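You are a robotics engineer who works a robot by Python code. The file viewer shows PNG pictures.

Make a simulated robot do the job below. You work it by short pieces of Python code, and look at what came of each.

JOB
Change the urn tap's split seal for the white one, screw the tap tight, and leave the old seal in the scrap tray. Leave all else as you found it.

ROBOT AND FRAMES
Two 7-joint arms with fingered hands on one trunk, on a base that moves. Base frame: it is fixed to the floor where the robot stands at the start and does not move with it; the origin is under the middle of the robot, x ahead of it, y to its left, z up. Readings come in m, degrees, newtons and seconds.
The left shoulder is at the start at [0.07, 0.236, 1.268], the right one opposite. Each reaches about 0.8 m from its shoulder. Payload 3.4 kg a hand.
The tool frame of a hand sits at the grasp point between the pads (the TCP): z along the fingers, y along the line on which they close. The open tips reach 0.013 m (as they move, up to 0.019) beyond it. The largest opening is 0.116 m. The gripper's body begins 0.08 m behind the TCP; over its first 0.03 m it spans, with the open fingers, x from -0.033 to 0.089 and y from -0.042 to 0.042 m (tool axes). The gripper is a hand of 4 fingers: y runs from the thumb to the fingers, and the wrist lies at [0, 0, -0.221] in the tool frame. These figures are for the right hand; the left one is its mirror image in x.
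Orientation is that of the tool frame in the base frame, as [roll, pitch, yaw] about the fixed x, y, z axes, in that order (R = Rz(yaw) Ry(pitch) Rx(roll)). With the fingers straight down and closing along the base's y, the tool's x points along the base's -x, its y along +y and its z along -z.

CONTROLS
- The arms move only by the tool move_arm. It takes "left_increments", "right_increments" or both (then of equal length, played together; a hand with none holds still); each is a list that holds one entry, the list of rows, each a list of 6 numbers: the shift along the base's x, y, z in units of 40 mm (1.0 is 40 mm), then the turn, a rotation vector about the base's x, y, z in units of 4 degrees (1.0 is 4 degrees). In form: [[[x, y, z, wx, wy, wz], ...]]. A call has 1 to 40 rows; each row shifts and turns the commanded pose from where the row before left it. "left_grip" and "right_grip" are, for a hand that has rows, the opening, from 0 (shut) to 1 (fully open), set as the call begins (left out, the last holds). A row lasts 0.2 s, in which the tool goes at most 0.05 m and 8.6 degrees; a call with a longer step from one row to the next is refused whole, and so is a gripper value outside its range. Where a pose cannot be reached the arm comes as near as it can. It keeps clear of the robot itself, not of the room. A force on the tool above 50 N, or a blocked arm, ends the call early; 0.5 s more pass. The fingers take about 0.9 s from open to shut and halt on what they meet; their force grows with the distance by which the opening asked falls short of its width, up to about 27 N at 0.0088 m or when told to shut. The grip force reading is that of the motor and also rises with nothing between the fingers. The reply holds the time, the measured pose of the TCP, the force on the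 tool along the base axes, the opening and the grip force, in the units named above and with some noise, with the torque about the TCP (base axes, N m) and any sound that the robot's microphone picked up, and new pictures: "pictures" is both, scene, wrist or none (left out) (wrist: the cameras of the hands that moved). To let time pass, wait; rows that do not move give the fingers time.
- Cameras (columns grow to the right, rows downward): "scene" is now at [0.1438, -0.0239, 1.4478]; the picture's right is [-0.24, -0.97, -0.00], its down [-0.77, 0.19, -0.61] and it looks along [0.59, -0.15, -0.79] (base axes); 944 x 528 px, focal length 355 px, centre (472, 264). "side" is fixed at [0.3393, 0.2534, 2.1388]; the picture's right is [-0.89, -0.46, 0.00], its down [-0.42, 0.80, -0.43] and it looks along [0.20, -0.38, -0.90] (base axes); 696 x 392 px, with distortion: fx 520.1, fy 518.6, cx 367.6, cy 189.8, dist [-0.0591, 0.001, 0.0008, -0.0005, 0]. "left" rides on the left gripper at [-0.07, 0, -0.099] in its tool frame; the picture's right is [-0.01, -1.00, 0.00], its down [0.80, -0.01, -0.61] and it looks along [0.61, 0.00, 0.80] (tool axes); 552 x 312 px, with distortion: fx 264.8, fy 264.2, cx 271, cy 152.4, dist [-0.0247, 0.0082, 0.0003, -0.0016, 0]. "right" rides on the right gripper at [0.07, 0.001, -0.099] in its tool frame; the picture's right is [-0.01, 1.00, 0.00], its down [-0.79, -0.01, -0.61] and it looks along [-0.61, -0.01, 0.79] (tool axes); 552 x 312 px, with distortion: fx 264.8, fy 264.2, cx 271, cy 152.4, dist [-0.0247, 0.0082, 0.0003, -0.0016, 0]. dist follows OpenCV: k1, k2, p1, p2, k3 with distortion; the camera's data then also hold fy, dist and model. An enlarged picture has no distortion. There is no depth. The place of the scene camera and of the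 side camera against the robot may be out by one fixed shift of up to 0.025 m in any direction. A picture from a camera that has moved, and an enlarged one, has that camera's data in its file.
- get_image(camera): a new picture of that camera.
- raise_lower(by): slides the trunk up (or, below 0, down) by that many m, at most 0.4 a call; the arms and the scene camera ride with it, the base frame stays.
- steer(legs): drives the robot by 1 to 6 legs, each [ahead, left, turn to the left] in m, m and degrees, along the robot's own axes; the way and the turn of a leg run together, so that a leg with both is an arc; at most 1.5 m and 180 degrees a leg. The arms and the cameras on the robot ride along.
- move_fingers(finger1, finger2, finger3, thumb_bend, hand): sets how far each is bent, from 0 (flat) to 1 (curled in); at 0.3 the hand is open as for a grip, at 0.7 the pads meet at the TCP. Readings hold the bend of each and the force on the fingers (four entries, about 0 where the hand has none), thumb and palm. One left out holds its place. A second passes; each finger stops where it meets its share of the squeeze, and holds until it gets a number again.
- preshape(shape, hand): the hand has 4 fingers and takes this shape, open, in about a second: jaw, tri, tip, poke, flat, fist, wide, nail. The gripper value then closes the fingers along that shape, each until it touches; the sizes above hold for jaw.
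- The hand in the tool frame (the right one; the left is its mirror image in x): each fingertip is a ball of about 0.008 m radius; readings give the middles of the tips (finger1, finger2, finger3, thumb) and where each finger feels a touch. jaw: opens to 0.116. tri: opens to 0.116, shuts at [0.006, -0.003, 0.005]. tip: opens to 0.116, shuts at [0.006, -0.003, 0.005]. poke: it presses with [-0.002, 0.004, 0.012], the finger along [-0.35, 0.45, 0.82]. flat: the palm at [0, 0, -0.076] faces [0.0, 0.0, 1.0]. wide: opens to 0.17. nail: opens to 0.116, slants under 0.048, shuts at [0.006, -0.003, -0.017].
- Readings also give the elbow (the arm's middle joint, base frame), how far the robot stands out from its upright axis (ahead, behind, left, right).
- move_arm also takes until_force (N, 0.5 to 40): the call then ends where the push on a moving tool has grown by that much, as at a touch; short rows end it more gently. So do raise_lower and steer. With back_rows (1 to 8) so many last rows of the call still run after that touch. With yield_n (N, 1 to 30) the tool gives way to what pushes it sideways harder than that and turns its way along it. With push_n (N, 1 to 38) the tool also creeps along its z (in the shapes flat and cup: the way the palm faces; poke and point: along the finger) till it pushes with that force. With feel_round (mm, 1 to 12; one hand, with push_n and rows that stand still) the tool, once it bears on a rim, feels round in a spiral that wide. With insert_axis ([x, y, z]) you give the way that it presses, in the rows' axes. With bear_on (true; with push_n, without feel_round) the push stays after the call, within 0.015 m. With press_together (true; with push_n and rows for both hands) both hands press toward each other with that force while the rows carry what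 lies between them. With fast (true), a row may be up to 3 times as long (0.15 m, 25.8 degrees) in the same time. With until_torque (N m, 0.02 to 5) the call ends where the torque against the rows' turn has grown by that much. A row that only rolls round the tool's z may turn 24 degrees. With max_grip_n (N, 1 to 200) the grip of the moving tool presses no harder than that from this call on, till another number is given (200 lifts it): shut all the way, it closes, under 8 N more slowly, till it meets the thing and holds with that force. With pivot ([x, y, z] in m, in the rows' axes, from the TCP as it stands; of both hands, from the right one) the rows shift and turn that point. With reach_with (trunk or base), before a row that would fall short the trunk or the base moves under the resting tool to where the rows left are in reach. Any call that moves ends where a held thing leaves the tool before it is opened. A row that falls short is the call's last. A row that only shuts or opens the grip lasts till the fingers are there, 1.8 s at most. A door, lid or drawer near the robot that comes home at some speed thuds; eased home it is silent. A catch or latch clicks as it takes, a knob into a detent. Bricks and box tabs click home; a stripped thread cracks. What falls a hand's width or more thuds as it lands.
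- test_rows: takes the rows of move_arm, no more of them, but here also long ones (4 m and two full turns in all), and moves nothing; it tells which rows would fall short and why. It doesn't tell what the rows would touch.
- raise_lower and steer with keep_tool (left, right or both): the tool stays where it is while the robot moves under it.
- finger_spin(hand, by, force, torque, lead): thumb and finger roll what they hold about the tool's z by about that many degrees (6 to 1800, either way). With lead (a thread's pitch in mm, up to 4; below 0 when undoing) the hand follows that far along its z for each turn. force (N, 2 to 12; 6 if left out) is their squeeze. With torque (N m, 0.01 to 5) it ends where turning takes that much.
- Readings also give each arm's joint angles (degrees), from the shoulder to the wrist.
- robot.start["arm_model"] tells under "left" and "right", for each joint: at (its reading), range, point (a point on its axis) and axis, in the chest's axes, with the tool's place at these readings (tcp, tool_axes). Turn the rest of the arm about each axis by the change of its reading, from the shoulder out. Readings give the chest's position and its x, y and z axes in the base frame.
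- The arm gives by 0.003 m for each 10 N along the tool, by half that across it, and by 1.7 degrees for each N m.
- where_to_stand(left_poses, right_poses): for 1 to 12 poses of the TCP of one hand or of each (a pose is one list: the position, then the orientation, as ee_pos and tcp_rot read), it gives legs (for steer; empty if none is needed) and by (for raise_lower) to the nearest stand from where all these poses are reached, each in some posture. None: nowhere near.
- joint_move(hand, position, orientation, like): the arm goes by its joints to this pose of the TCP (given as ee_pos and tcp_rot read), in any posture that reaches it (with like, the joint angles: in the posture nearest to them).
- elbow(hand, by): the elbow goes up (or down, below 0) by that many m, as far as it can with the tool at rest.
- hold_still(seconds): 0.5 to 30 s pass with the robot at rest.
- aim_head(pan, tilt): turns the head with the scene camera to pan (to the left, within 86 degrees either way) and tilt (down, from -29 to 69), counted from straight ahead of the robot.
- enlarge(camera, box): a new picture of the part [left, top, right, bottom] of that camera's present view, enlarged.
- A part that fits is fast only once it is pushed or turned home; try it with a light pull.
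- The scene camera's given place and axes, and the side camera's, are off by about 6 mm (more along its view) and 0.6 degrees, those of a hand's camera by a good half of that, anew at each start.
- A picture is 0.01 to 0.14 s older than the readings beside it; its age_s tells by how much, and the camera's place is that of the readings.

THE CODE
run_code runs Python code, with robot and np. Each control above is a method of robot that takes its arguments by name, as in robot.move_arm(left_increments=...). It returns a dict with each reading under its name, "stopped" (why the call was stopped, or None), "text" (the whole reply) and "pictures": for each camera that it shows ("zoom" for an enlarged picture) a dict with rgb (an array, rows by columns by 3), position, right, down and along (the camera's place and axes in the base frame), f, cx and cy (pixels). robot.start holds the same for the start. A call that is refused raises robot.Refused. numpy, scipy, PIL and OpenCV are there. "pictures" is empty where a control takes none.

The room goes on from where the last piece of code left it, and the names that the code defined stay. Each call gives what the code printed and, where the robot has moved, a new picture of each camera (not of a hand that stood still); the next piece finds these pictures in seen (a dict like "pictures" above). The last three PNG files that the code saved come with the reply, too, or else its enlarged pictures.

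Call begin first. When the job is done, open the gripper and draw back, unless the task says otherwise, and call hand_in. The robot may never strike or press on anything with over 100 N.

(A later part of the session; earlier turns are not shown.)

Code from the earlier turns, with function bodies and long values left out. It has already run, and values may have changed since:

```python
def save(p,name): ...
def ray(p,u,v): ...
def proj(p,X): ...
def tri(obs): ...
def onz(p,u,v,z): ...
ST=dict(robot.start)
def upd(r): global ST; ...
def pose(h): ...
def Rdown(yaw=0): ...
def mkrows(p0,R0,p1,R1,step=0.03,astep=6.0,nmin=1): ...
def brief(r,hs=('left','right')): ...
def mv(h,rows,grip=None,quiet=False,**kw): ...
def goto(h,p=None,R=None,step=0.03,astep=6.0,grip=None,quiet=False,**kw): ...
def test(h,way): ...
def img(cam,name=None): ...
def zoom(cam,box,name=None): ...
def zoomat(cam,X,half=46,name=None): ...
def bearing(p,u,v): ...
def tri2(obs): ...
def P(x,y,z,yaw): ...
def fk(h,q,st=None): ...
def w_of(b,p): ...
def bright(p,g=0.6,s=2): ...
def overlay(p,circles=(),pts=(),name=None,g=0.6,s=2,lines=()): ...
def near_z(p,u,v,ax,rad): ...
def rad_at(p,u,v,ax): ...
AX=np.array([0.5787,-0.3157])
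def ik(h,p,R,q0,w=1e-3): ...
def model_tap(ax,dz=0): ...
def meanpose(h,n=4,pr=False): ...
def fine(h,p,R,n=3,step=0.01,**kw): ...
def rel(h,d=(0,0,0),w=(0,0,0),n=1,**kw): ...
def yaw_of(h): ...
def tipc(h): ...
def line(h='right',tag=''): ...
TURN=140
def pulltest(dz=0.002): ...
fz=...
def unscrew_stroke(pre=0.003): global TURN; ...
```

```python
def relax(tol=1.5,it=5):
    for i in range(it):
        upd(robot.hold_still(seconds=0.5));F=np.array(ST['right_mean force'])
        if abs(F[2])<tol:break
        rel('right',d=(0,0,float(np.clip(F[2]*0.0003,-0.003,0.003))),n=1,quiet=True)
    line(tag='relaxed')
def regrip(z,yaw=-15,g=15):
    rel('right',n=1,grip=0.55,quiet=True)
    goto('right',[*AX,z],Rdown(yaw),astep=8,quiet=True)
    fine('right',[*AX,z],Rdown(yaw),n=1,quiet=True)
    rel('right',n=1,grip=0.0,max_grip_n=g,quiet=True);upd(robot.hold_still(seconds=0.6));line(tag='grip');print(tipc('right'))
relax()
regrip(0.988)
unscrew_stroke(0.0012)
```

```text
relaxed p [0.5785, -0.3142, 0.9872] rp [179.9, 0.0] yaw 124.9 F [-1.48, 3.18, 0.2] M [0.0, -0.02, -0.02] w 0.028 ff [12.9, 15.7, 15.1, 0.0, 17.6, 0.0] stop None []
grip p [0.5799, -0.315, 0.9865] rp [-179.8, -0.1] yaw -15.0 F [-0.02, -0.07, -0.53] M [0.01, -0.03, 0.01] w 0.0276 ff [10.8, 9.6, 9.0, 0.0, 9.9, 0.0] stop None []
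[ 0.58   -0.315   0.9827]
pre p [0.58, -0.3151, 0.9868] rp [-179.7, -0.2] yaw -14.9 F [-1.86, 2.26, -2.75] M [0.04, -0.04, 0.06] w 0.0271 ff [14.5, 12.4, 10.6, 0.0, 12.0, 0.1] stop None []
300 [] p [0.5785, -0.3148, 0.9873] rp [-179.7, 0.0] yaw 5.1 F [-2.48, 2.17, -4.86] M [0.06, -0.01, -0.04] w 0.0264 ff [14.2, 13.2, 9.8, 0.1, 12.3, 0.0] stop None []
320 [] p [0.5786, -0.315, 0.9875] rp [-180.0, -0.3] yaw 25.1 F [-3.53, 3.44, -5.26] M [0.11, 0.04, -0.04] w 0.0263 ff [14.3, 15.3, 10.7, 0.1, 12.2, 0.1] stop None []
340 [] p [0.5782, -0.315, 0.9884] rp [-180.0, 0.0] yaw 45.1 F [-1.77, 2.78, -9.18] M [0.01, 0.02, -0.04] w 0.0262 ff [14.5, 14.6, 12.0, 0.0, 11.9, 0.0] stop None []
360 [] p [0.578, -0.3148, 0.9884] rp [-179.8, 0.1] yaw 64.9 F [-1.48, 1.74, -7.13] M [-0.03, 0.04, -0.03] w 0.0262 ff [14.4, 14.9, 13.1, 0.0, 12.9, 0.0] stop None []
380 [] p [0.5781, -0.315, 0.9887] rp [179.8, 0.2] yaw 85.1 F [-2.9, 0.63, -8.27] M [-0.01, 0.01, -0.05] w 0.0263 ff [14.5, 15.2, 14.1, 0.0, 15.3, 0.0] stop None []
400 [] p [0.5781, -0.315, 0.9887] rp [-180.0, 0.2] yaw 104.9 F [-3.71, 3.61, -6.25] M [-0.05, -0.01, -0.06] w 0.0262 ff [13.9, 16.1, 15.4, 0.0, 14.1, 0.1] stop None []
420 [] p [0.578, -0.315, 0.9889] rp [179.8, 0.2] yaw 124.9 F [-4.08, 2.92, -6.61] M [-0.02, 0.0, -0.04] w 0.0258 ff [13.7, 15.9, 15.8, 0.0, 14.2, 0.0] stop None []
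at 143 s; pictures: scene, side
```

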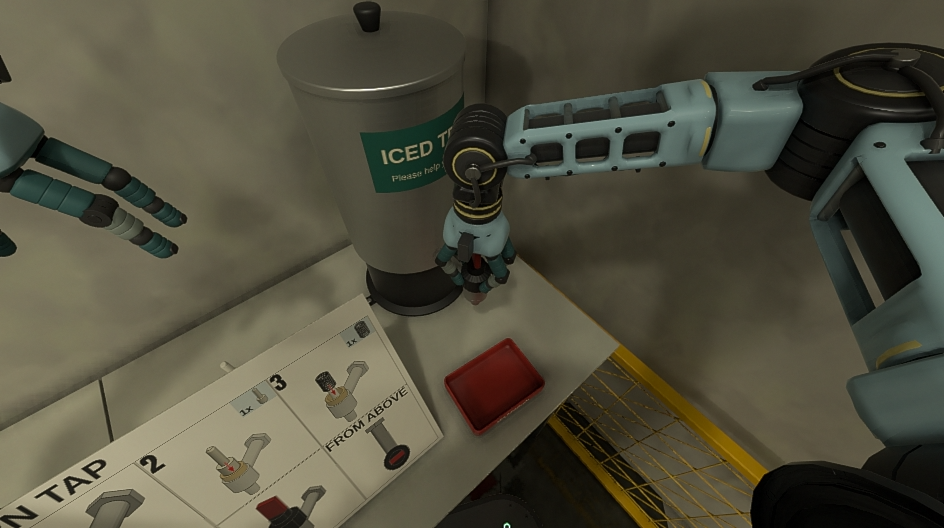

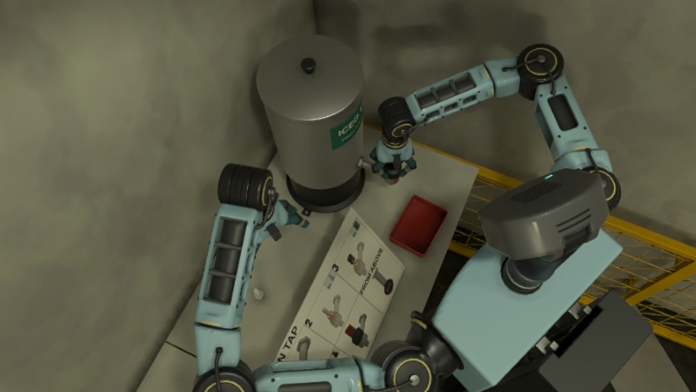

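```python
overlay(zoomat('right',[*AX,0.995],200),model_tap(AX),[[*AX,1.0505]],name='v0.png');
relax()
regrip(0.989)
overlay(zoomat('right',[*AX,0.995],200),model_tap(AX),[[*AX,1.0505]],name='v1.png');
unscrew_stroke(0.0008)
overlay(zoomat('right',[*AX,0.995],200),model_tap(AX),[[*AX,1.0505]],name='v2.png');
```

```text
relaxed p [0.578, -0.315, 0.9885] rp [179.9, 0.2] yaw 124.9 F [-4.03, 2.62, 0.21] M [-0.02, 0.0, -0.05] w 0.0259 ff [14.2, 16.9, 16.1, 0.1, 14.8, 0.0] stop None []
grip p [0.5775, -0.3147, 0.9872] rp [179.8, 0.3] yaw -14.8 F [-0.11, 0.49, 0.13] M [-0.03, -0.04, 0.04] w 0.0256 ff [10.0, 10.5, 10.4, 0.0, 7.8, 0.0] stop None []
[ 0.5773 -0.3146  0.9832]
pre p [0.5771, -0.3135, 0.9877] rp [179.8, 0.3] yaw -14.9 F [-0.85, 0.73, 0.1] M [-0.02, -0.06, -0.03] w 0.0258 ff [12.6, 14.2, 14.7, 0.1, 12.2, 0.0] stop None []
440 [] p [0.577, -0.314, 0.988] rp [179.9, 0.2] yaw 4.9 F [-1.94, -1.26, 0.04] M [0.0, -0.05, -0.03] w 0.0258 ff [12.3, 13.7, 14.9, 0.0, 12.9, 0.0] stop None []
460 [] p [0.5775, -0.3154, 0.9867] rp [179.7, 0.3] yaw 24.8 F [-1.54, -1.8, -0.44] M [0.0, -0.03, -0.01] w 0.0258 ff [12.5, 13.8, 14.8, 0.0, 13.1, 0.0] stop None []
480 [] p [0.5776, -0.3158, 0.9868] rp [179.7, 0.4] yaw 45.0 F [-0.4, -2.81, -0.7] M [0.0, -0.04, -0.07] w 0.0258 ff [12.4, 14.0, 16.0, 0.1, 13.4, 0.0] stop None []
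500 [] p [0.5782, -0.3152, 0.9894] rp [-180.0, 0.4] yaw 65.3 F [0.17, -2.68, -0.37] M [0.03, 0.01, -0.03] w 0.0259 ff [12.6, 14.1, 16.2, 0.0, 13.7, 0.0] stop None []
520 [] p [0.5788, -0.3169, 0.9885] rp [179.8, 0.5] yaw 85.0 F [-0.36, -3.78, -3.11] M [-0.02, 0.0, -0.02] w 0.0259 ff [13.1, 14.4, 15.5, 0.0, 13.6, 0.1] stop None []
540 [] p [0.5793, -0.3169, 0.9888] rp [-180.0, 0.3] yaw 105.3 F [2.69, -3.03, -5.42] M [0.01, 0.02, -0.02] w 0.0259 ff [12.7, 13.8, 15.9, 0.0, 14.3, 0.0] stop None []
560 [] p [0.5792, -0.3166, 0.9892] rp [179.8, 0.6] yaw 124.9 F [2.98, -3.28, -5.09] M [-0.02, -0.02, -0.03] w 0.0259 ff [13.2, 14.0, 15.2, 0.1, 14.2, 0.1] stop None []
at 170 s; pictures: scene, side, v0.png, v1.png, v2.png
```

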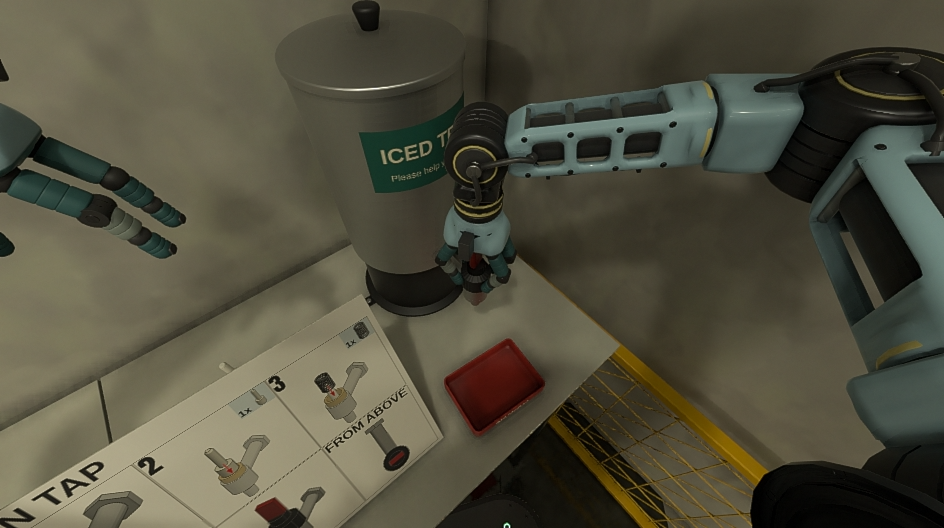

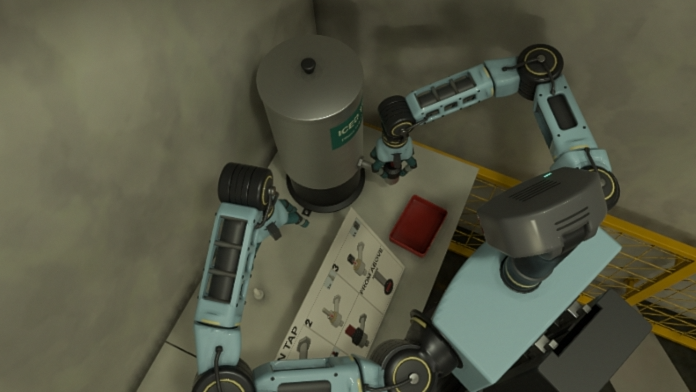

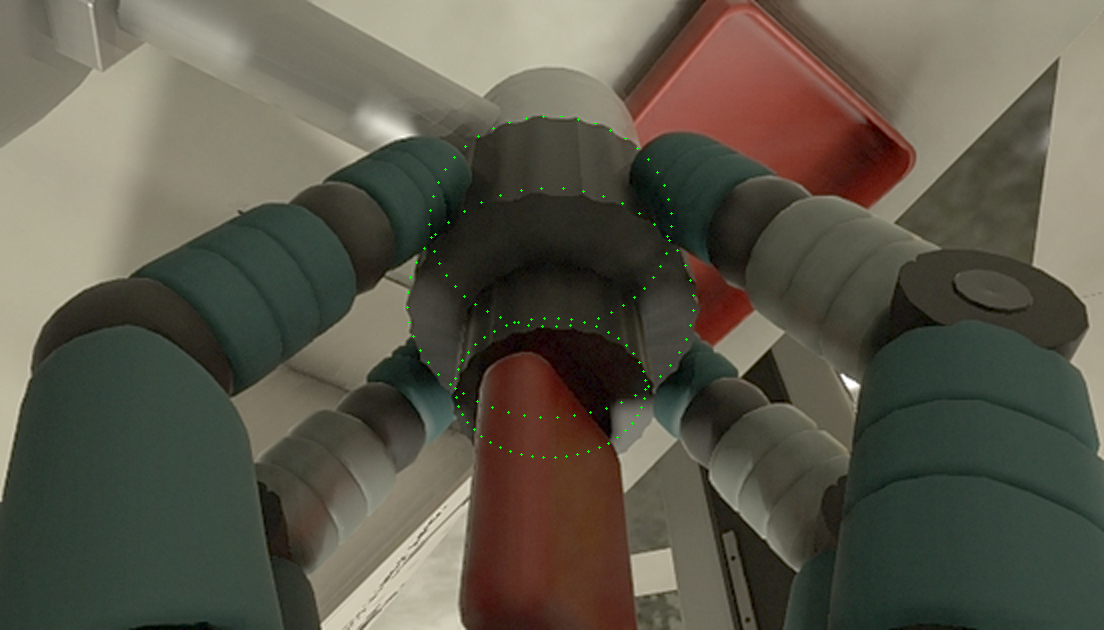

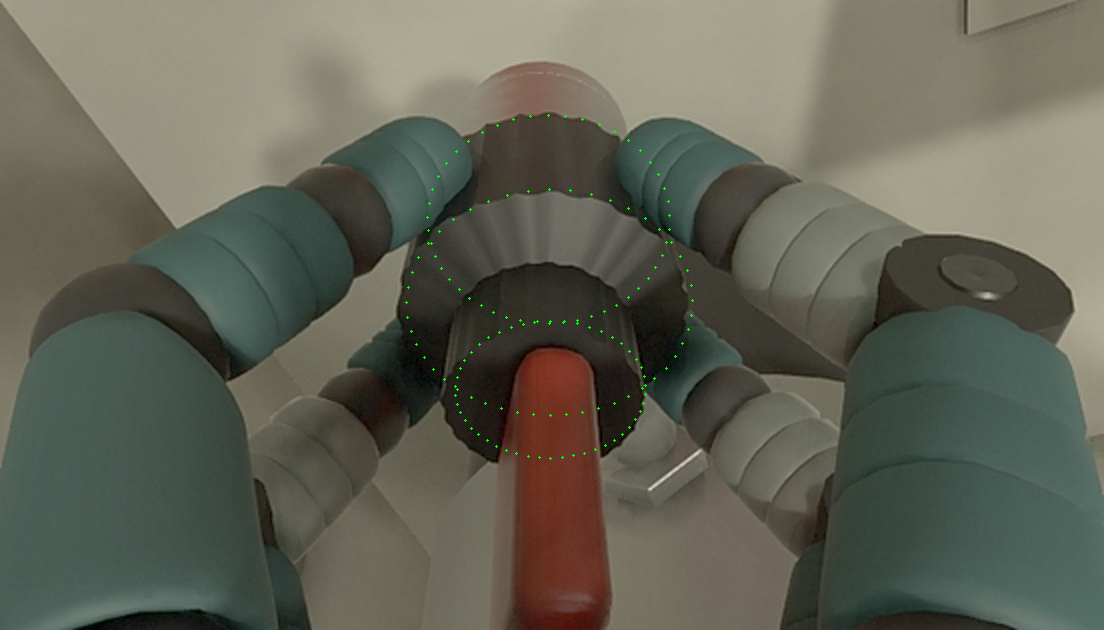

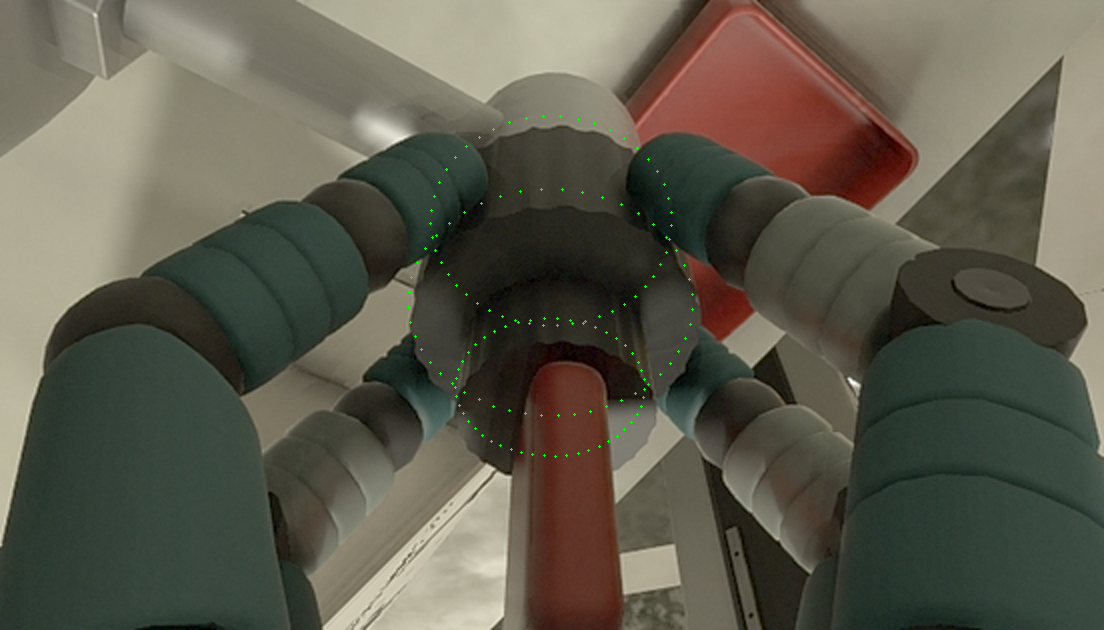

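```python
relax()
regrip(0.990)
unscrew_stroke(0.002)
overlay(zoomat('right',[*AX,0.995],200),model_tap(AX),[[*AX,1.0505]],name='v2.png');
```

```text
relaxed p [0.5792, -0.3165, 0.989] rp [179.8, 0.5] yaw 124.9 F [3.04, -3.87, -1.2] M [0.02, 0.0, -0.03] w 0.0258 ff [14.0, 14.0, 16.2, 0.0, 13.5, 0.1] stop None []
grip p [0.5798, -0.3163, 0.9904] rp [-179.8, -0.1] yaw -14.7 F [1.26, 2.62, 0.03] M [0.05, -0.03, 0.06] w 0.0272 ff [13.3, 15.4, 11.7, 0.0, 12.8, 0.1] stop None []
[ 0.58  -0.316  0.986]
pre p [0.5799, -0.3163, 0.9906] rp [-179.8, -0.1] yaw -14.7 F [0.31, 0.91, -2.46] M [0.04, 0.0, 0.06] w 0.0272 ff [13.3, 14.4, 11.5, 0.0, 13.5, 0.1] stop None []
580 [] p [0.5802, -0.3163, 0.9907] rp [-180.0, -0.3] yaw 4.9 F [-0.86, 1.19, -4.02] M [0.02, 0.0, -0.03] w 0.0268 ff [12.6, 14.7, 11.2, 0.0, 13.6, 0.0] stop None []
600 [] p [0.579, -0.3162, 0.9896] rp [179.8, -0.3] yaw 25.0 F [0.14, 1.29, -3.62] M [0.03, -0.02, -0.01] w 0.0269 ff [13.0, 15.2, 12.7, 0.0, 13.4, 0.1] stop None []
620 [] p [0.5791, -0.3159, 0.9899] rp [179.9, -0.3] yaw 44.9 F [2.9, -0.32, -6.05] M [0.05, -0.02, -0.02] w 0.0269 ff [12.3, 14.8, 13.8, 0.0, 14.1, 0.0] stop None []
640 [] p [0.579, -0.3157, 0.99] rp [179.7, 0.1] yaw 65.0 F [3.71, 1.42, -5.79] M [0.0, -0.03, -0.04] w 0.0269 ff [11.7, 14.9, 14.1, 0.1, 14.5, 0.0] stop None []
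660 [] p [0.5793, -0.3149, 0.989] rp [179.6, 0.0] yaw 85.0 F [2.12, 2.69, -8.2] M [0.05, -0.04, -0.05] w 0.0269 ff [11.7, 14.9, 14.1, 0.0, 14.2, 0.0] stop None []
680 [] p [0.5793, -0.3148, 0.9891] rp [179.7, -0.1] yaw 104.9 F [2.58, 3.0, -7.98] M [0.05, -0.06, -0.04] w 0.0274 ff [11.4, 15.2, 16.2, 0.0, 17.0, 0.0] stop None []
700 [] p [0.5793, -0.3147, 0.9892] rp [179.6, 0.0] yaw 124.9 F [1.79, 3.17, -5.91] M [-0.01, 0.02, -0.04] w 0.0273 ff [12.4, 14.9, 16.8, 0.0, 17.0, 0.0] stop None []
at 195 s; pictures: scene, side, v2.png
```

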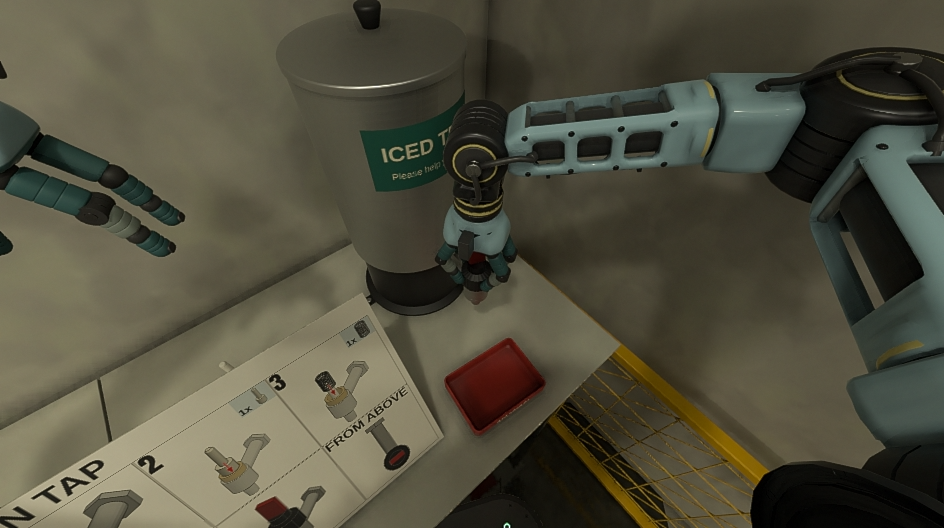

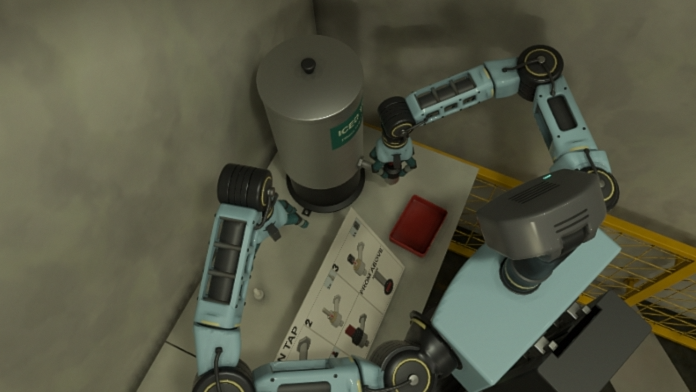

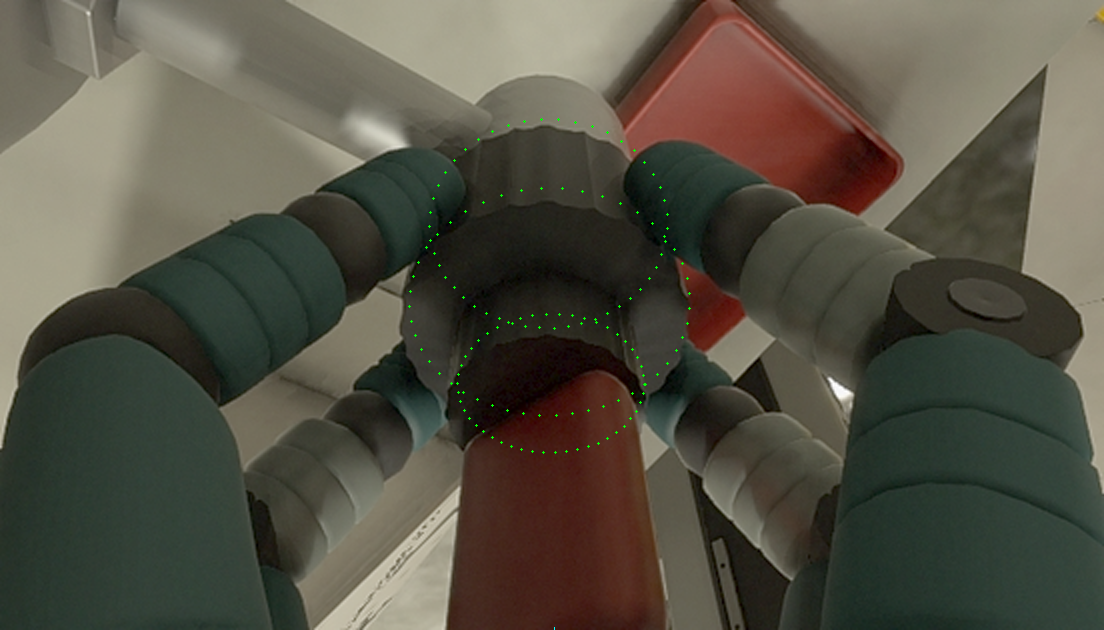

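```python
relax()
regrip(0.991)
unscrew_stroke(0.002)
overlay(zoomat('right',[*AX,0.995],200),model_tap(AX),[[*AX,1.0505]],name='v2.png');
```

```text
relaxed p [0.5792, -0.3148, 0.989] rp [179.7, -0.1] yaw 124.9 F [0.86, 2.58, -1.21] M [0.03, -0.04, -0.04] w 0.027 ff [12.8, 15.0, 17.0, 0.0, 15.9, 0.0] stop None []
grip p [0.5792, -0.3165, 0.9903] rp [-179.7, -0.1] yaw -14.6 F [-1.05, -0.91, 0.12] M [-0.02, 0.01, 0.05] w 0.0265 ff [13.2, 11.0, 11.1, 0.0, 11.0, 0.0] stop None []
[ 0.5792 -0.3161  0.9866]
pre p [0.5791, -0.3164, 0.9904] rp [-179.7, -0.1] yaw -14.6 F [-0.07, -2.45, -2.84] M [0.01, -0.03, 0.03] w 0.0272 ff [13.0, 12.6, 13.0, 0.1, 13.5, 0.0] stop None []
720 [] p [0.5793, -0.3164, 0.9905] rp [-179.9, -0.3] yaw 4.8 F [-1.18, -0.93, 0.36] M [0.02, 0.01, -0.06] w 0.0273 ff [14.1, 12.9, 12.1, 0.0, 14.2, 0.0] stop None []
740 [] p [0.5794, -0.3165, 0.9908] rp [179.9, 0.0] yaw 24.8 F [-0.54, 1.35, -2.95] M [-0.02, 0.0, -0.04] w 0.0269 ff [14.8, 14.2, 12.7, 0.0, 13.7, 0.0] stop None []
760 [] p [0.5793, -0.3148, 0.9906] rp [179.9, -0.1] yaw 44.9 F [0.78, -2.21, -2.35] M [-0.01, 0.01, -0.06] w 0.0268 ff [14.5, 13.2, 14.4, 0.0, 15.2, 0.1] stop None []
780 [] p [0.5793, -0.3147, 0.9907] rp [-180.0, 0.1] yaw 65.1 F [0.16, 0.41, -2.8] M [0.01, 0.04, -0.02] w 0.0268 ff [14.9, 14.3, 14.7, 0.1, 14.1, 0.1] stop None []
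800 [] p [0.5793, -0.3145, 0.9909] rp [-180.0, 0.1] yaw 84.9 F [-0.83, 1.44, -3.49] M [-0.01, 0.05, -0.02] w 0.0268 ff [15.4, 14.5, 15.0, 0.0, 13.7, 0.0] stop None []
820 [] p [0.5792, -0.3143, 0.9919] rp [179.9, 0.0] yaw 105.2 F [-1.32, 4.44, -4.17] M [0.0, -0.03, -0.01] w 0.0257 ff [14.1, 15.7, 15.7, 0.0, 13.6, 0.0] stop None []
840 [] p [0.5791, -0.3141, 0.9921] rp [-179.9, 0.3] yaw 125.2 F [-3.25, 2.68, -5.66] M [-0.03, -0.03, -0.04] w 0.0257 ff [14.6, 15.3, 15.4, 0.0, 13.8, 0.1] stop None []
at 221 s; pictures: scene, side, v2.png
```

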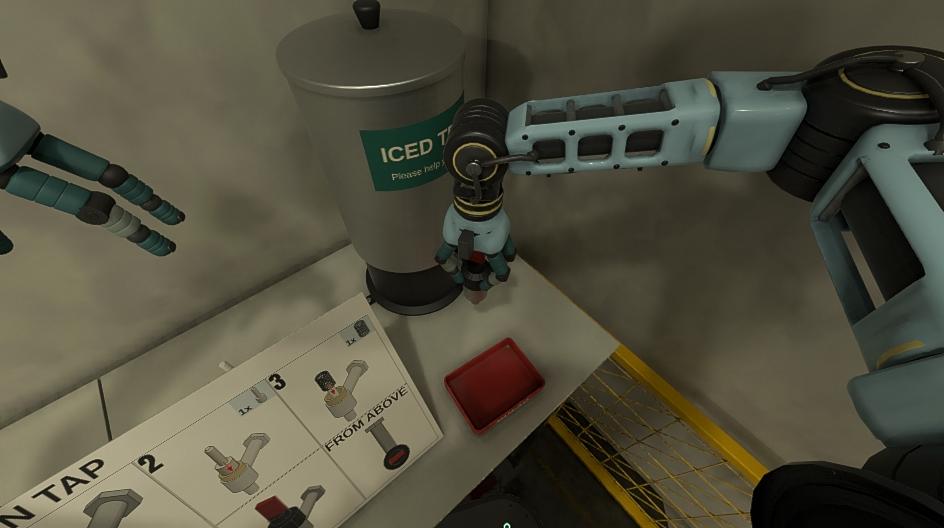

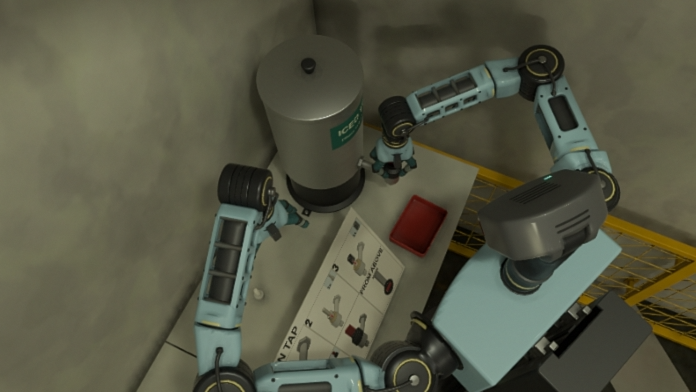

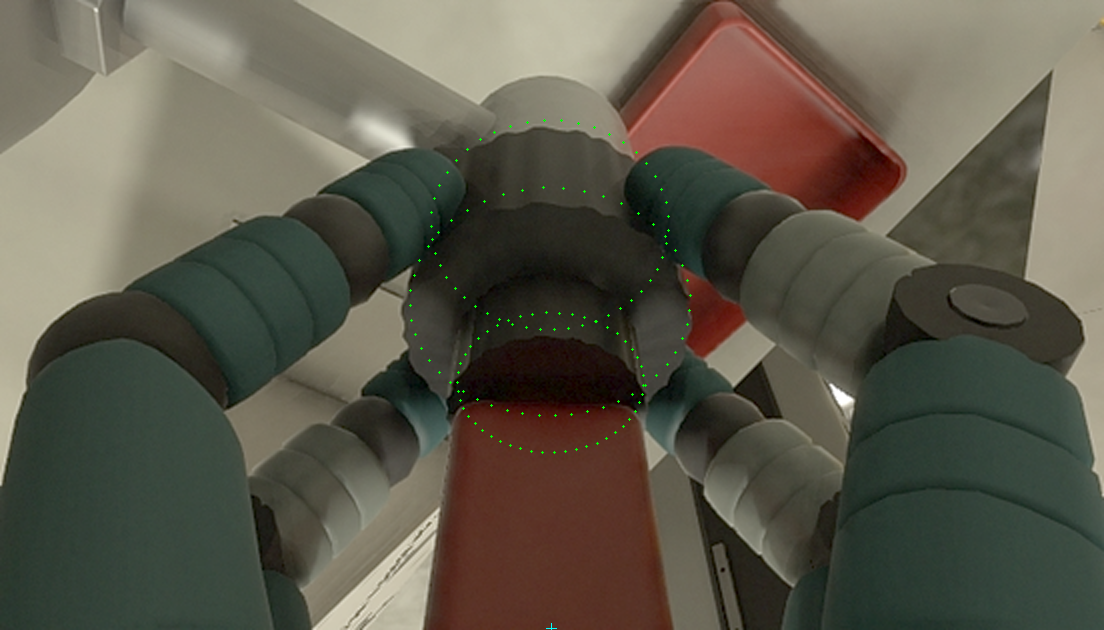

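```python
fz=pulltest(0.002)
zoomat('scene',[*AX,0.96],60,'v1.png');
```

```text
pull p [0.5791, -0.3141, 0.9923] rp [180.0, 0.3] yaw 125.2 F [-2.28, 3.06, -8.02] M [-0.05, -0.02, -0.05] w 0.0257 ff [14.4, 15.1, 15.4, 0.0, 13.7, 0.0] stop None []
at 223 s; pictures: scene, side, v1.png
```

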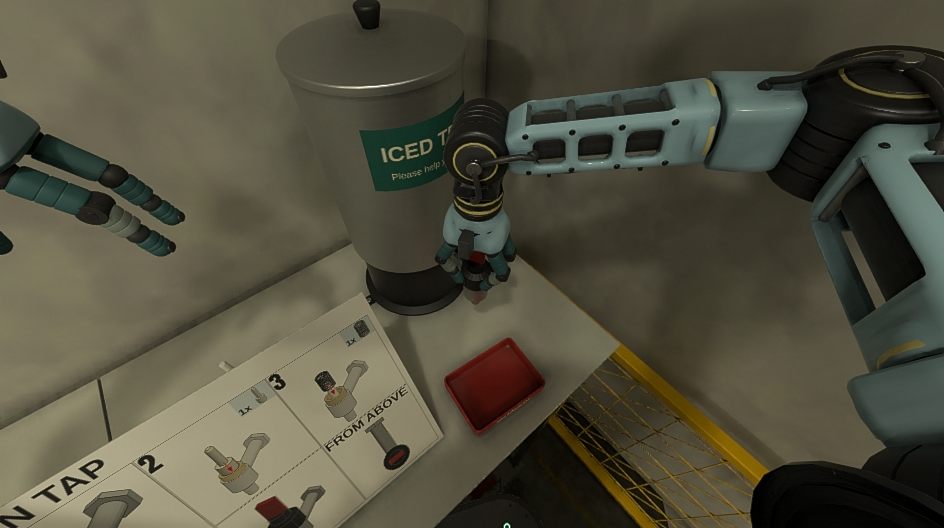

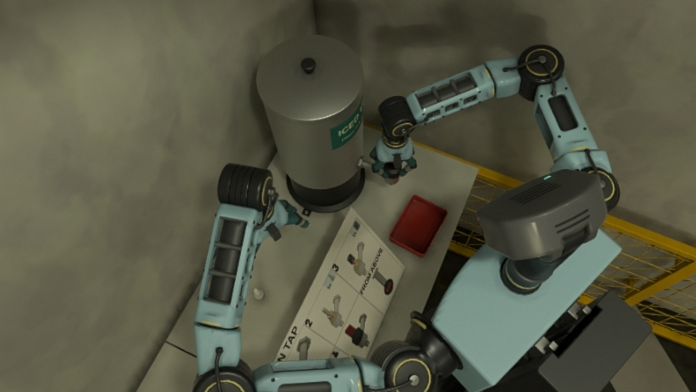

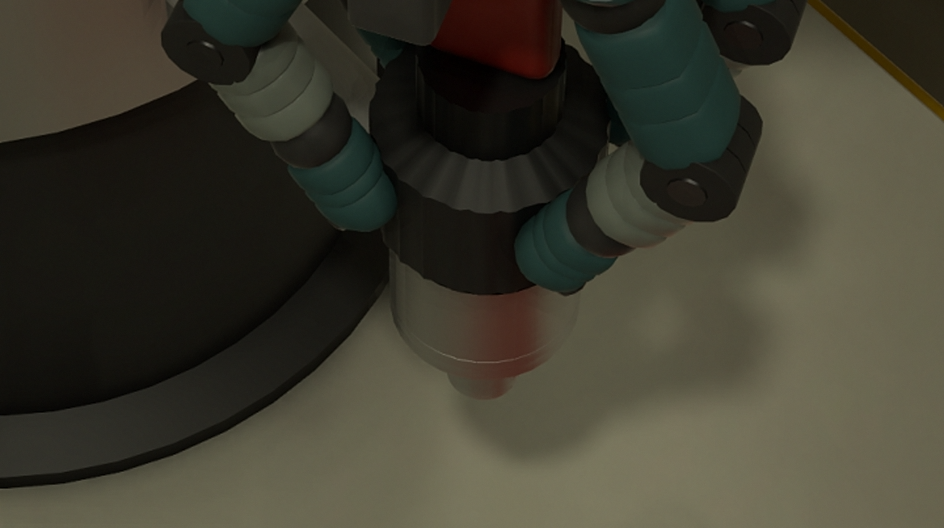

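```python
relax()
regrip(0.992)
unscrew_stroke(0.0025)
overlay(zoomat('right',[*AX,0.995],200),model_tap(AX),[[*AX,1.0505]],name='v2.png');
```

```text
relaxed p [0.5791, -0.3141, 0.9919] rp [-179.9, 0.2] yaw 125.2 F [-2.64, 2.67, -1.09] M [-0.05, 0.0, -0.03] w 0.0257 ff [14.9, 15.6, 15.5, 0.1, 13.9, 0.1] stop None []
grip p [0.5785, -0.3162, 0.9911] rp [179.8, -0.1] yaw -15.2 F [0.21, 1.27, -0.34] M [0.01, 0.01, -0.03] w 0.0272 ff [10.0, 9.8, 8.6, 0.0, 9.8, 0.0] stop None []
[ 0.5791 -0.315   0.9864]
pre p [0.5786, -0.3162, 0.9914] rp [179.7, 0.0] yaw -15.2 F [-0.31, 1.13, -5.85] M [0.0, 0.01, -0.04] w 0.0266 ff [14.1, 13.6, 12.5, 0.0, 11.5, 0.1] stop None []
860 [] p [0.5789, -0.3164, 0.9916] rp [179.7, 0.0] yaw 4.6 F [-0.33, 0.89, -6.52] M [0.05, 0.03, -0.04] w 0.026 ff [14.1, 14.3, 12.8, 0.0, 12.5, 0.0] stop None []
880 [] p [0.5784, -0.3174, 0.9925] rp [179.7, -0.3] yaw 24.3 F [0.15, 1.76, -9.36] M [0.0, -0.02, -0.02] w 0.0257 ff [13.8, 14.8, 13.0, 0.1, 12.5, 0.0] stop None []
900 [] p [0.5787, -0.3174, 0.9927] rp [179.9, 0.1] yaw 44.4 F [1.21, 3.23, -9.65] M [-0.03, 0.05, -0.06] w 0.0256 ff [13.6, 15.4, 14.3, 0.0, 12.1, 0.1] stop None []
920 [] p [0.5785, -0.3169, 0.9915] rp [179.7, 0.1] yaw 64.7 F [0.36, 2.67, -7.2] M [0.03, -0.02, -0.03] w 0.027 ff [13.5, 16.0, 16.2, 0.1, 16.2, 0.0] stop None []
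940 [] p [0.5783, -0.3167, 0.9918] rp [179.7, 0.1] yaw 84.6 F [3.74, 2.74, -9.01] M [0.04, -0.04, -0.03] w 0.0271 ff [12.6, 13.9, 17.6, 0.0, 16.8, 0.1] stop None []
960 [] p [0.5787, -0.3165, 0.9919] rp [179.8, 0.0] yaw 104.6 F [2.21, 4.51, -9.66] M [0.04, 0.01, -0.03] w 0.0271 ff [12.5, 14.2, 17.8, 0.0, 16.3, 0.0] stop None []
980 [] p [0.5799, -0.3163, 0.9927] rp [179.8, 0.4] yaw 124.5 F [1.61, 4.19, -9.89] M [0.0, -0.05, 0.0] w 0.0261 ff [12.4, 13.7, 17.1, 0.0, 14.0, 0.1] stop None []
at 249 s; pictures: scene, side, v2.png
```

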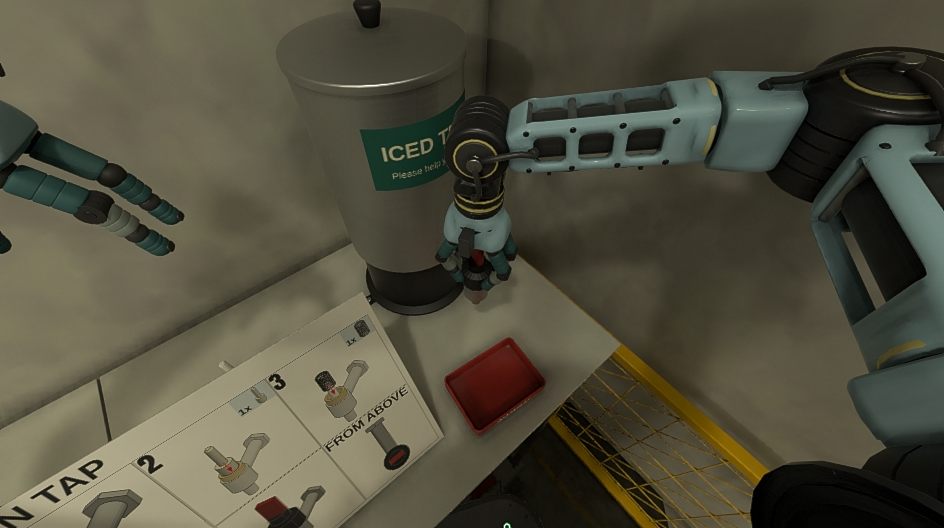

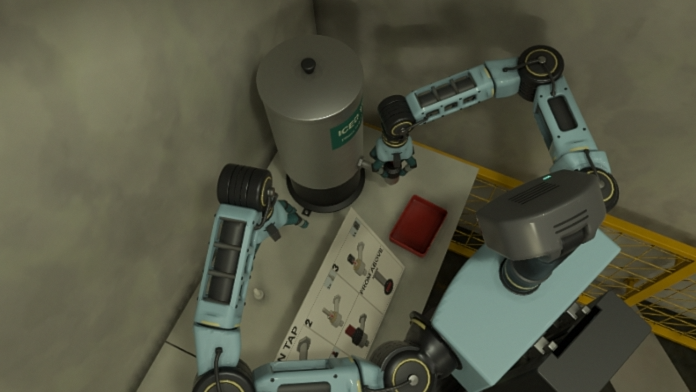

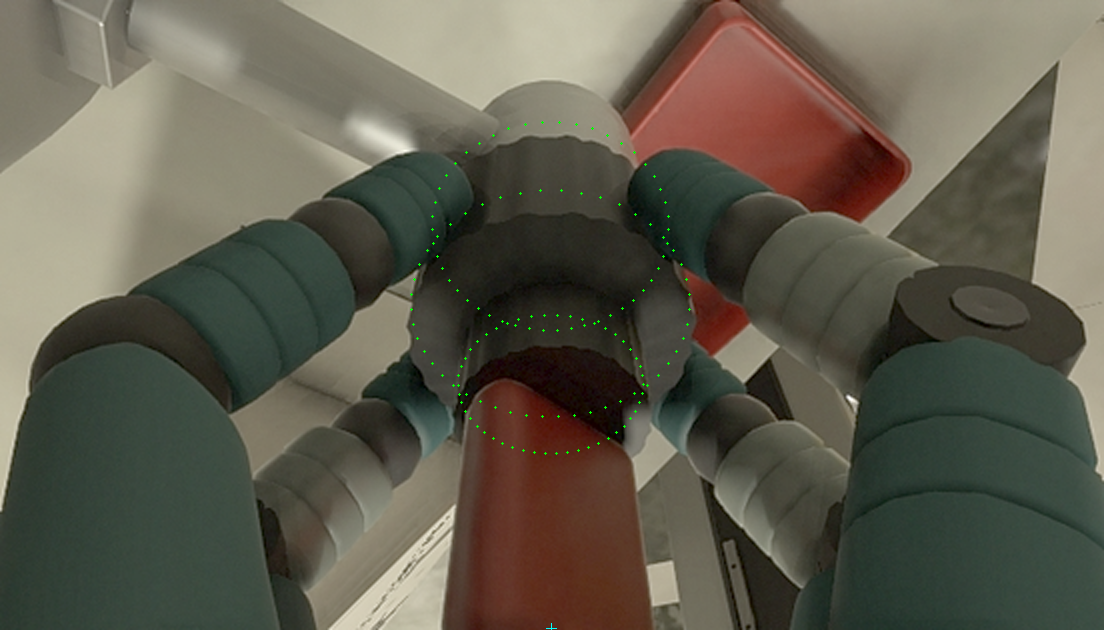

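```python
relax()
regrip(0.993)
unscrew_stroke(0.0015)
overlay(zoomat('right',[*AX,0.995],200),model_tap(AX),[[*AX,1.0505]],name='v2.png');
```

```text
relaxed p [0.58, -0.3162, 0.9923] rp [179.8, 0.3] yaw 124.4 F [0.05, 2.54, 0.35] M [-0.04, -0.01, -0.04] w 0.0265 ff [13.8, 14.8, 17.3, 0.0, 14.3, 0.1] stop None []
grip p [0.5794, -0.3148, 0.9939] rp [179.8, -0.1] yaw -15.0 F [-0.31, 2.18, -0.11] M [0.05, -0.01, 0.01] w 0.0277 ff [13.7, 14.3, 11.4, 0.0, 13.3, 0.0] stop None []
[ 0.5796 -0.3141  0.9891]
pre p [0.5794, -0.3149, 0.9939] rp [179.8, -0.2] yaw -15.1 F [-1.06, 3.51, -0.36] M [0.02, 0.04, 0.04] w 0.0277 ff [14.3, 14.6, 10.9, 0.0, 13.1, 0.0] stop None []
1000 [] p [0.5796, -0.315, 0.9942] rp [179.5, -0.1] yaw 4.5 F [0.97, 6.07, -3.29] M [0.03, -0.01, -0.02] w 0.0274 ff [13.7, 16.7, 10.5, 0.1, 12.5, 0.0] stop None []
1020 [] p [0.5797, -0.3146, 0.9943] rp [179.7, 0.0] yaw 24.4 F [2.35, 4.46, -2.74] M [0.03, -0.01, -0.04] w 0.0274 ff [12.3, 16.6, 12.1, 0.0, 12.8, 0.0] stop None []
1040 [] p [0.5798, -0.3144, 0.9944] rp [179.7, 0.0] yaw 44.8 F [1.5, 5.67, -3.2] M [0.02, 0.05, -0.03] w 0.0274 ff [12.4, 17.0, 12.4, 0.1, 12.5, 0.0] stop None []
1060 [] p [0.5784, -0.3153, 0.9941] rp [179.6, 0.0] yaw 64.6 F [0.82, 6.13, -3.1] M [0.05, 0.02, -0.02] w 0.0274 ff [12.3, 16.5, 13.4, 0.1, 13.1, 0.1] stop None []
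1080 [] p [0.5782, -0.315, 0.9943] rp [179.4, 0.0] yaw 84.7 F [0.65, 6.35, -5.53] M [0.01, -0.03, -0.03] w 0.0274 ff [11.9, 16.6, 14.2, 0.1, 13.9, 0.0] stop None []
1100 [] p [0.5793, -0.3165, 0.9964] rp [179.7, 0.3] yaw 104.6 F [-1.24, 6.28, -1.55] M [0.1, 0.03, -0.02] w 0.0275 ff [12.4, 18.6, 15.1, 0.0, 15.1, 0.1] stop None []
1120 [] p [0.5794, -0.3168, 0.9962] rp [180.0, 0.3] yaw 124.6 F [-2.44, 6.13, -0.71] M [0.1, 0.03, -0.05] w 0.0276 ff [12.0, 18.3, 15.5, 0.0, 15.7, 0.0] stop None []
at 273 s; pictures: scene, right, side, v2.png
```

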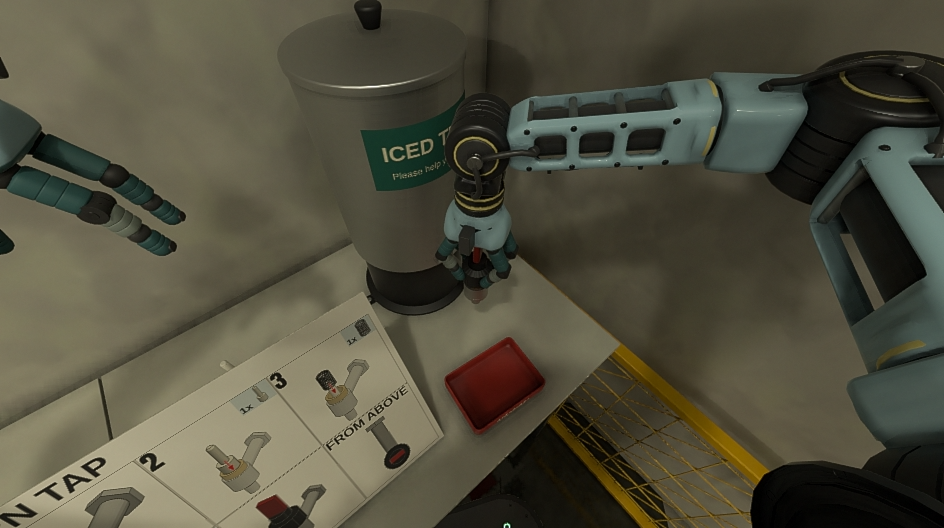

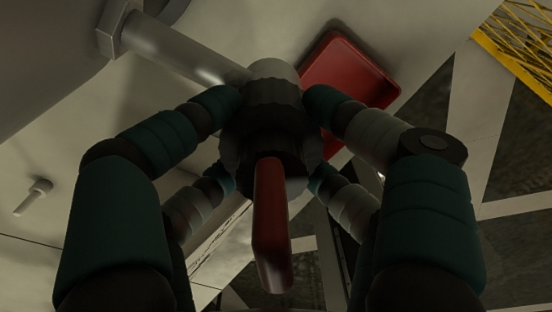

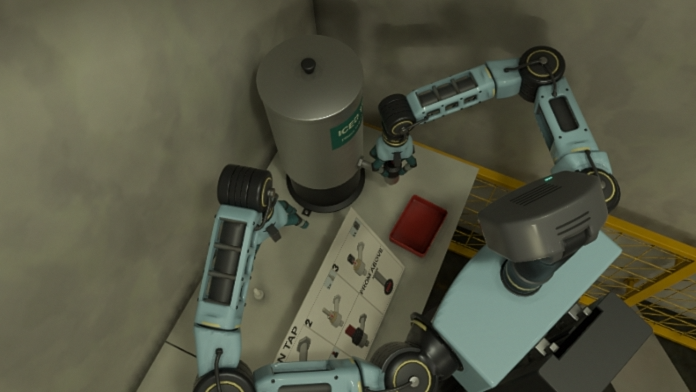

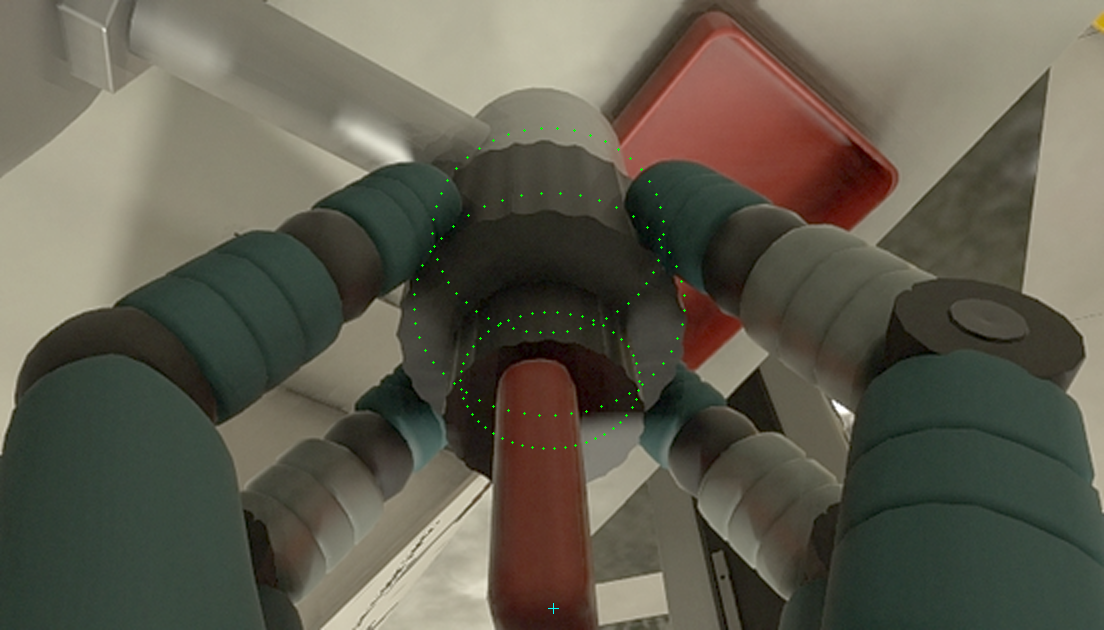

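```python
def nullxy(h='right',tol=1.2,it=6,k=0.00025):
    for i in range(it):
        upd(robot.hold_still(seconds=0.5));F=np.array(ST[h+'_mean force']);line(h,'null')
        if np.linalg.norm(F[:2])<tol:break
        rel(h,d=(F[0]*k,F[1]*k,0),n=1,quiet=True)
nullxy()
BON_FREE=(pose('right'),tipc('right'),np.array(ST['right_fingertips']));print(BON_FREE)
for i in range(3):
    r=rel('right',d=(0,0,0.004),n=3,quiet=True,until_force=5);upd(robot.hold_still(seconds=0.5));line()
    if r['stopped'] or ST['right_mean force'][2]<-4:break
zoomat('scene',[*AX,0.975],60,'v1.png');
```

```text
null p [0.5794, -0.3168, 0.9962] rp [180.0, 0.3] yaw 124.6 F [-2.26, 6.66, -0.47] M [0.1, 0.02, -0.05] w 0.0276 ff [12.0, 18.1, 15.6, 0.1, 15.7, 0.1] stop None []
null p [0.5793, -0.3165, 0.996] rp [179.9, 0.2] yaw 124.6 F [-0.65, 1.68, 0.13] M [0.03, 0.01, -0.02] w 0.0276 ff [14.0, 17.3, 14.2, 0.0, 16.2, 0.0] stop None []
null p [0.5791, -0.3165, 0.9962] rp [179.9, 0.2] yaw 124.6 F [-0.39, 1.3, -0.26] M [0.03, 0.02, -0.01] w 0.0275 ff [14.6, 16.9, 14.2, 0.0, 16.2, 0.0] stop None []
null p [0.5788, -0.316, 0.9968] rp [179.8, 0.0] yaw 124.7 F [-0.28, 0.3, -0.5] M [0.02, -0.01, 0.0] w 0.0271 ff [15.0, 16.8, 13.8, 0.0, 16.4, 0.0] stop None []
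((array([ 0.5788, -0.316 ,  0.9968]), Rotation.from_matrix(array([[ 0.5693, -0.8221, -0.0029],
                            [-0.8221, -0.5693, -0.002 ],
                            [ 0.    ,  0.0035, -1.    ]]))), array([ 0.5782, -0.3164,  0.9924]), array([[ 0.019 ,  0.0212,  0.0047],
       [-0.0194,  0.0201,  0.0041],
       [-0.0193, -0.0192,  0.0048],
       [ 0.0196, -0.0195,  0.0039]]))
 p [0.5779, -0.3154, 0.9996] rp [179.8, 0.0] yaw 124.7 F [-0.31, -0.08, -0.03] M [-0.01, 0.02, 0.0] w 0.0271 ff [15.0, 16.8, 13.7, 0.0, 16.3, 0.0] stop None []
 p [0.5791, -0.3142, 1.0032] rp [179.8, 0.0] yaw 124.7 F [-0.2, 0.05, 0.1] M [0.0, 0.0, 0.01] w 0.0271 ff [15.0, 16.8, 13.8, 0.0, 16.2, 0.1] stop None []
 p [0.5769, -0.3158, 1.0095] rp [179.8, 0.0] yaw 124.7 F [0.08, 0.57, -0.34] M [0.02, 0.02, 0.02] w 0.0271 ff [14.9, 16.8, 13.8, 0.0, 16.4, 0.0] stop None []
at 282 s; pictures: scene, right, side, v1.png
```

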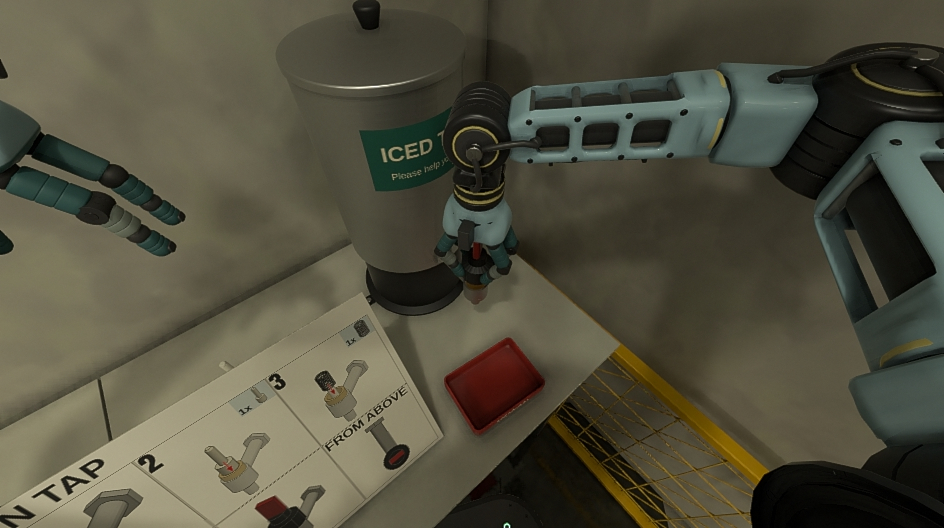

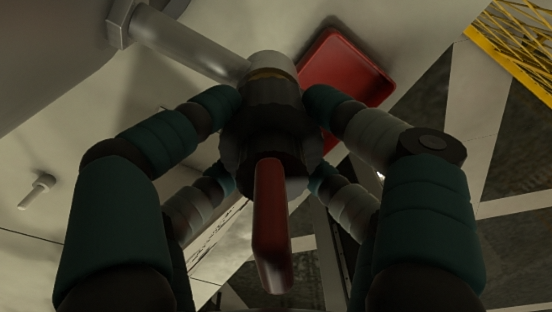

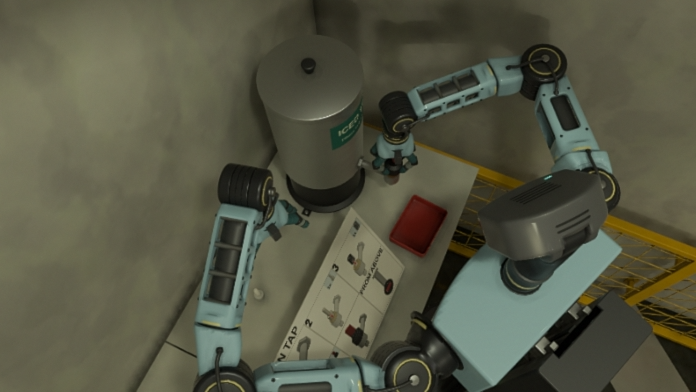

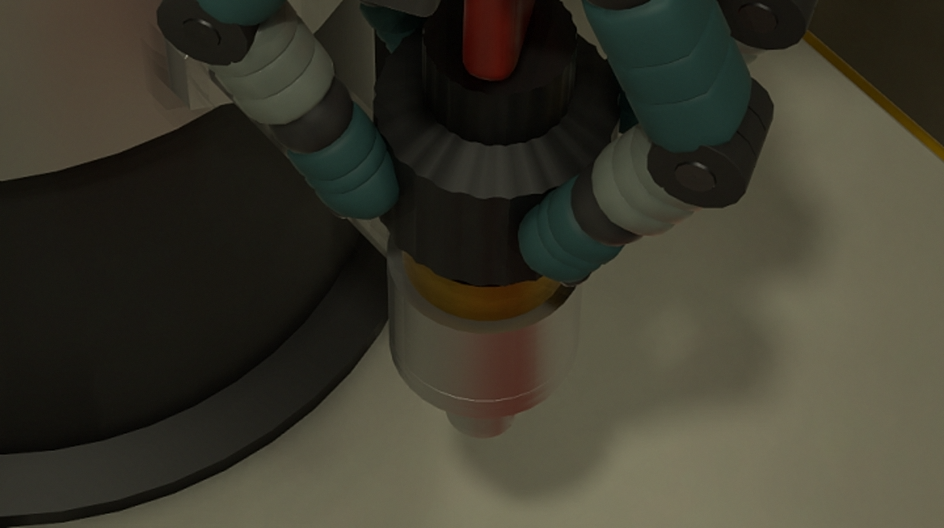

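```python
r=rel('right',d=(0,0,0.02),n=8,quiet=True,until_force=4);line()
zoomat('scene',[*AX,0.985],60,'v0.png');
r=rel('right',d=(0,0,0.05),n=12,quiet=True,until_force=4);line()
zoomat('scene',[*AX,0.995],60,'v1.png');
zoomat('right',[*AX,0.99],70,'v2.png');
```

```text
p [0.578, -0.3163, 1.0279] rp [179.8, 0.0] yaw 124.7 F [0.0, 0.9, -0.8] M [0.02, -0.03, 0.0] w 0.0271 ff [15.0, 16.8, 13.9, 0.1, 16.3, 0.0] stop None []
 p [0.5778, -0.3135, 1.0781] rp [179.8, 0.0] yaw 124.7 F [0.3, 0.6, -0.9] M [0.02, 0.0, -0.02] w 0.0273 ff [14.7, 16.6, 13.4, 0.0, 16.5, 0.0] stop None []
at 287 s; pictures: scene, right, side, v0.png, v1.png, v2.png
```

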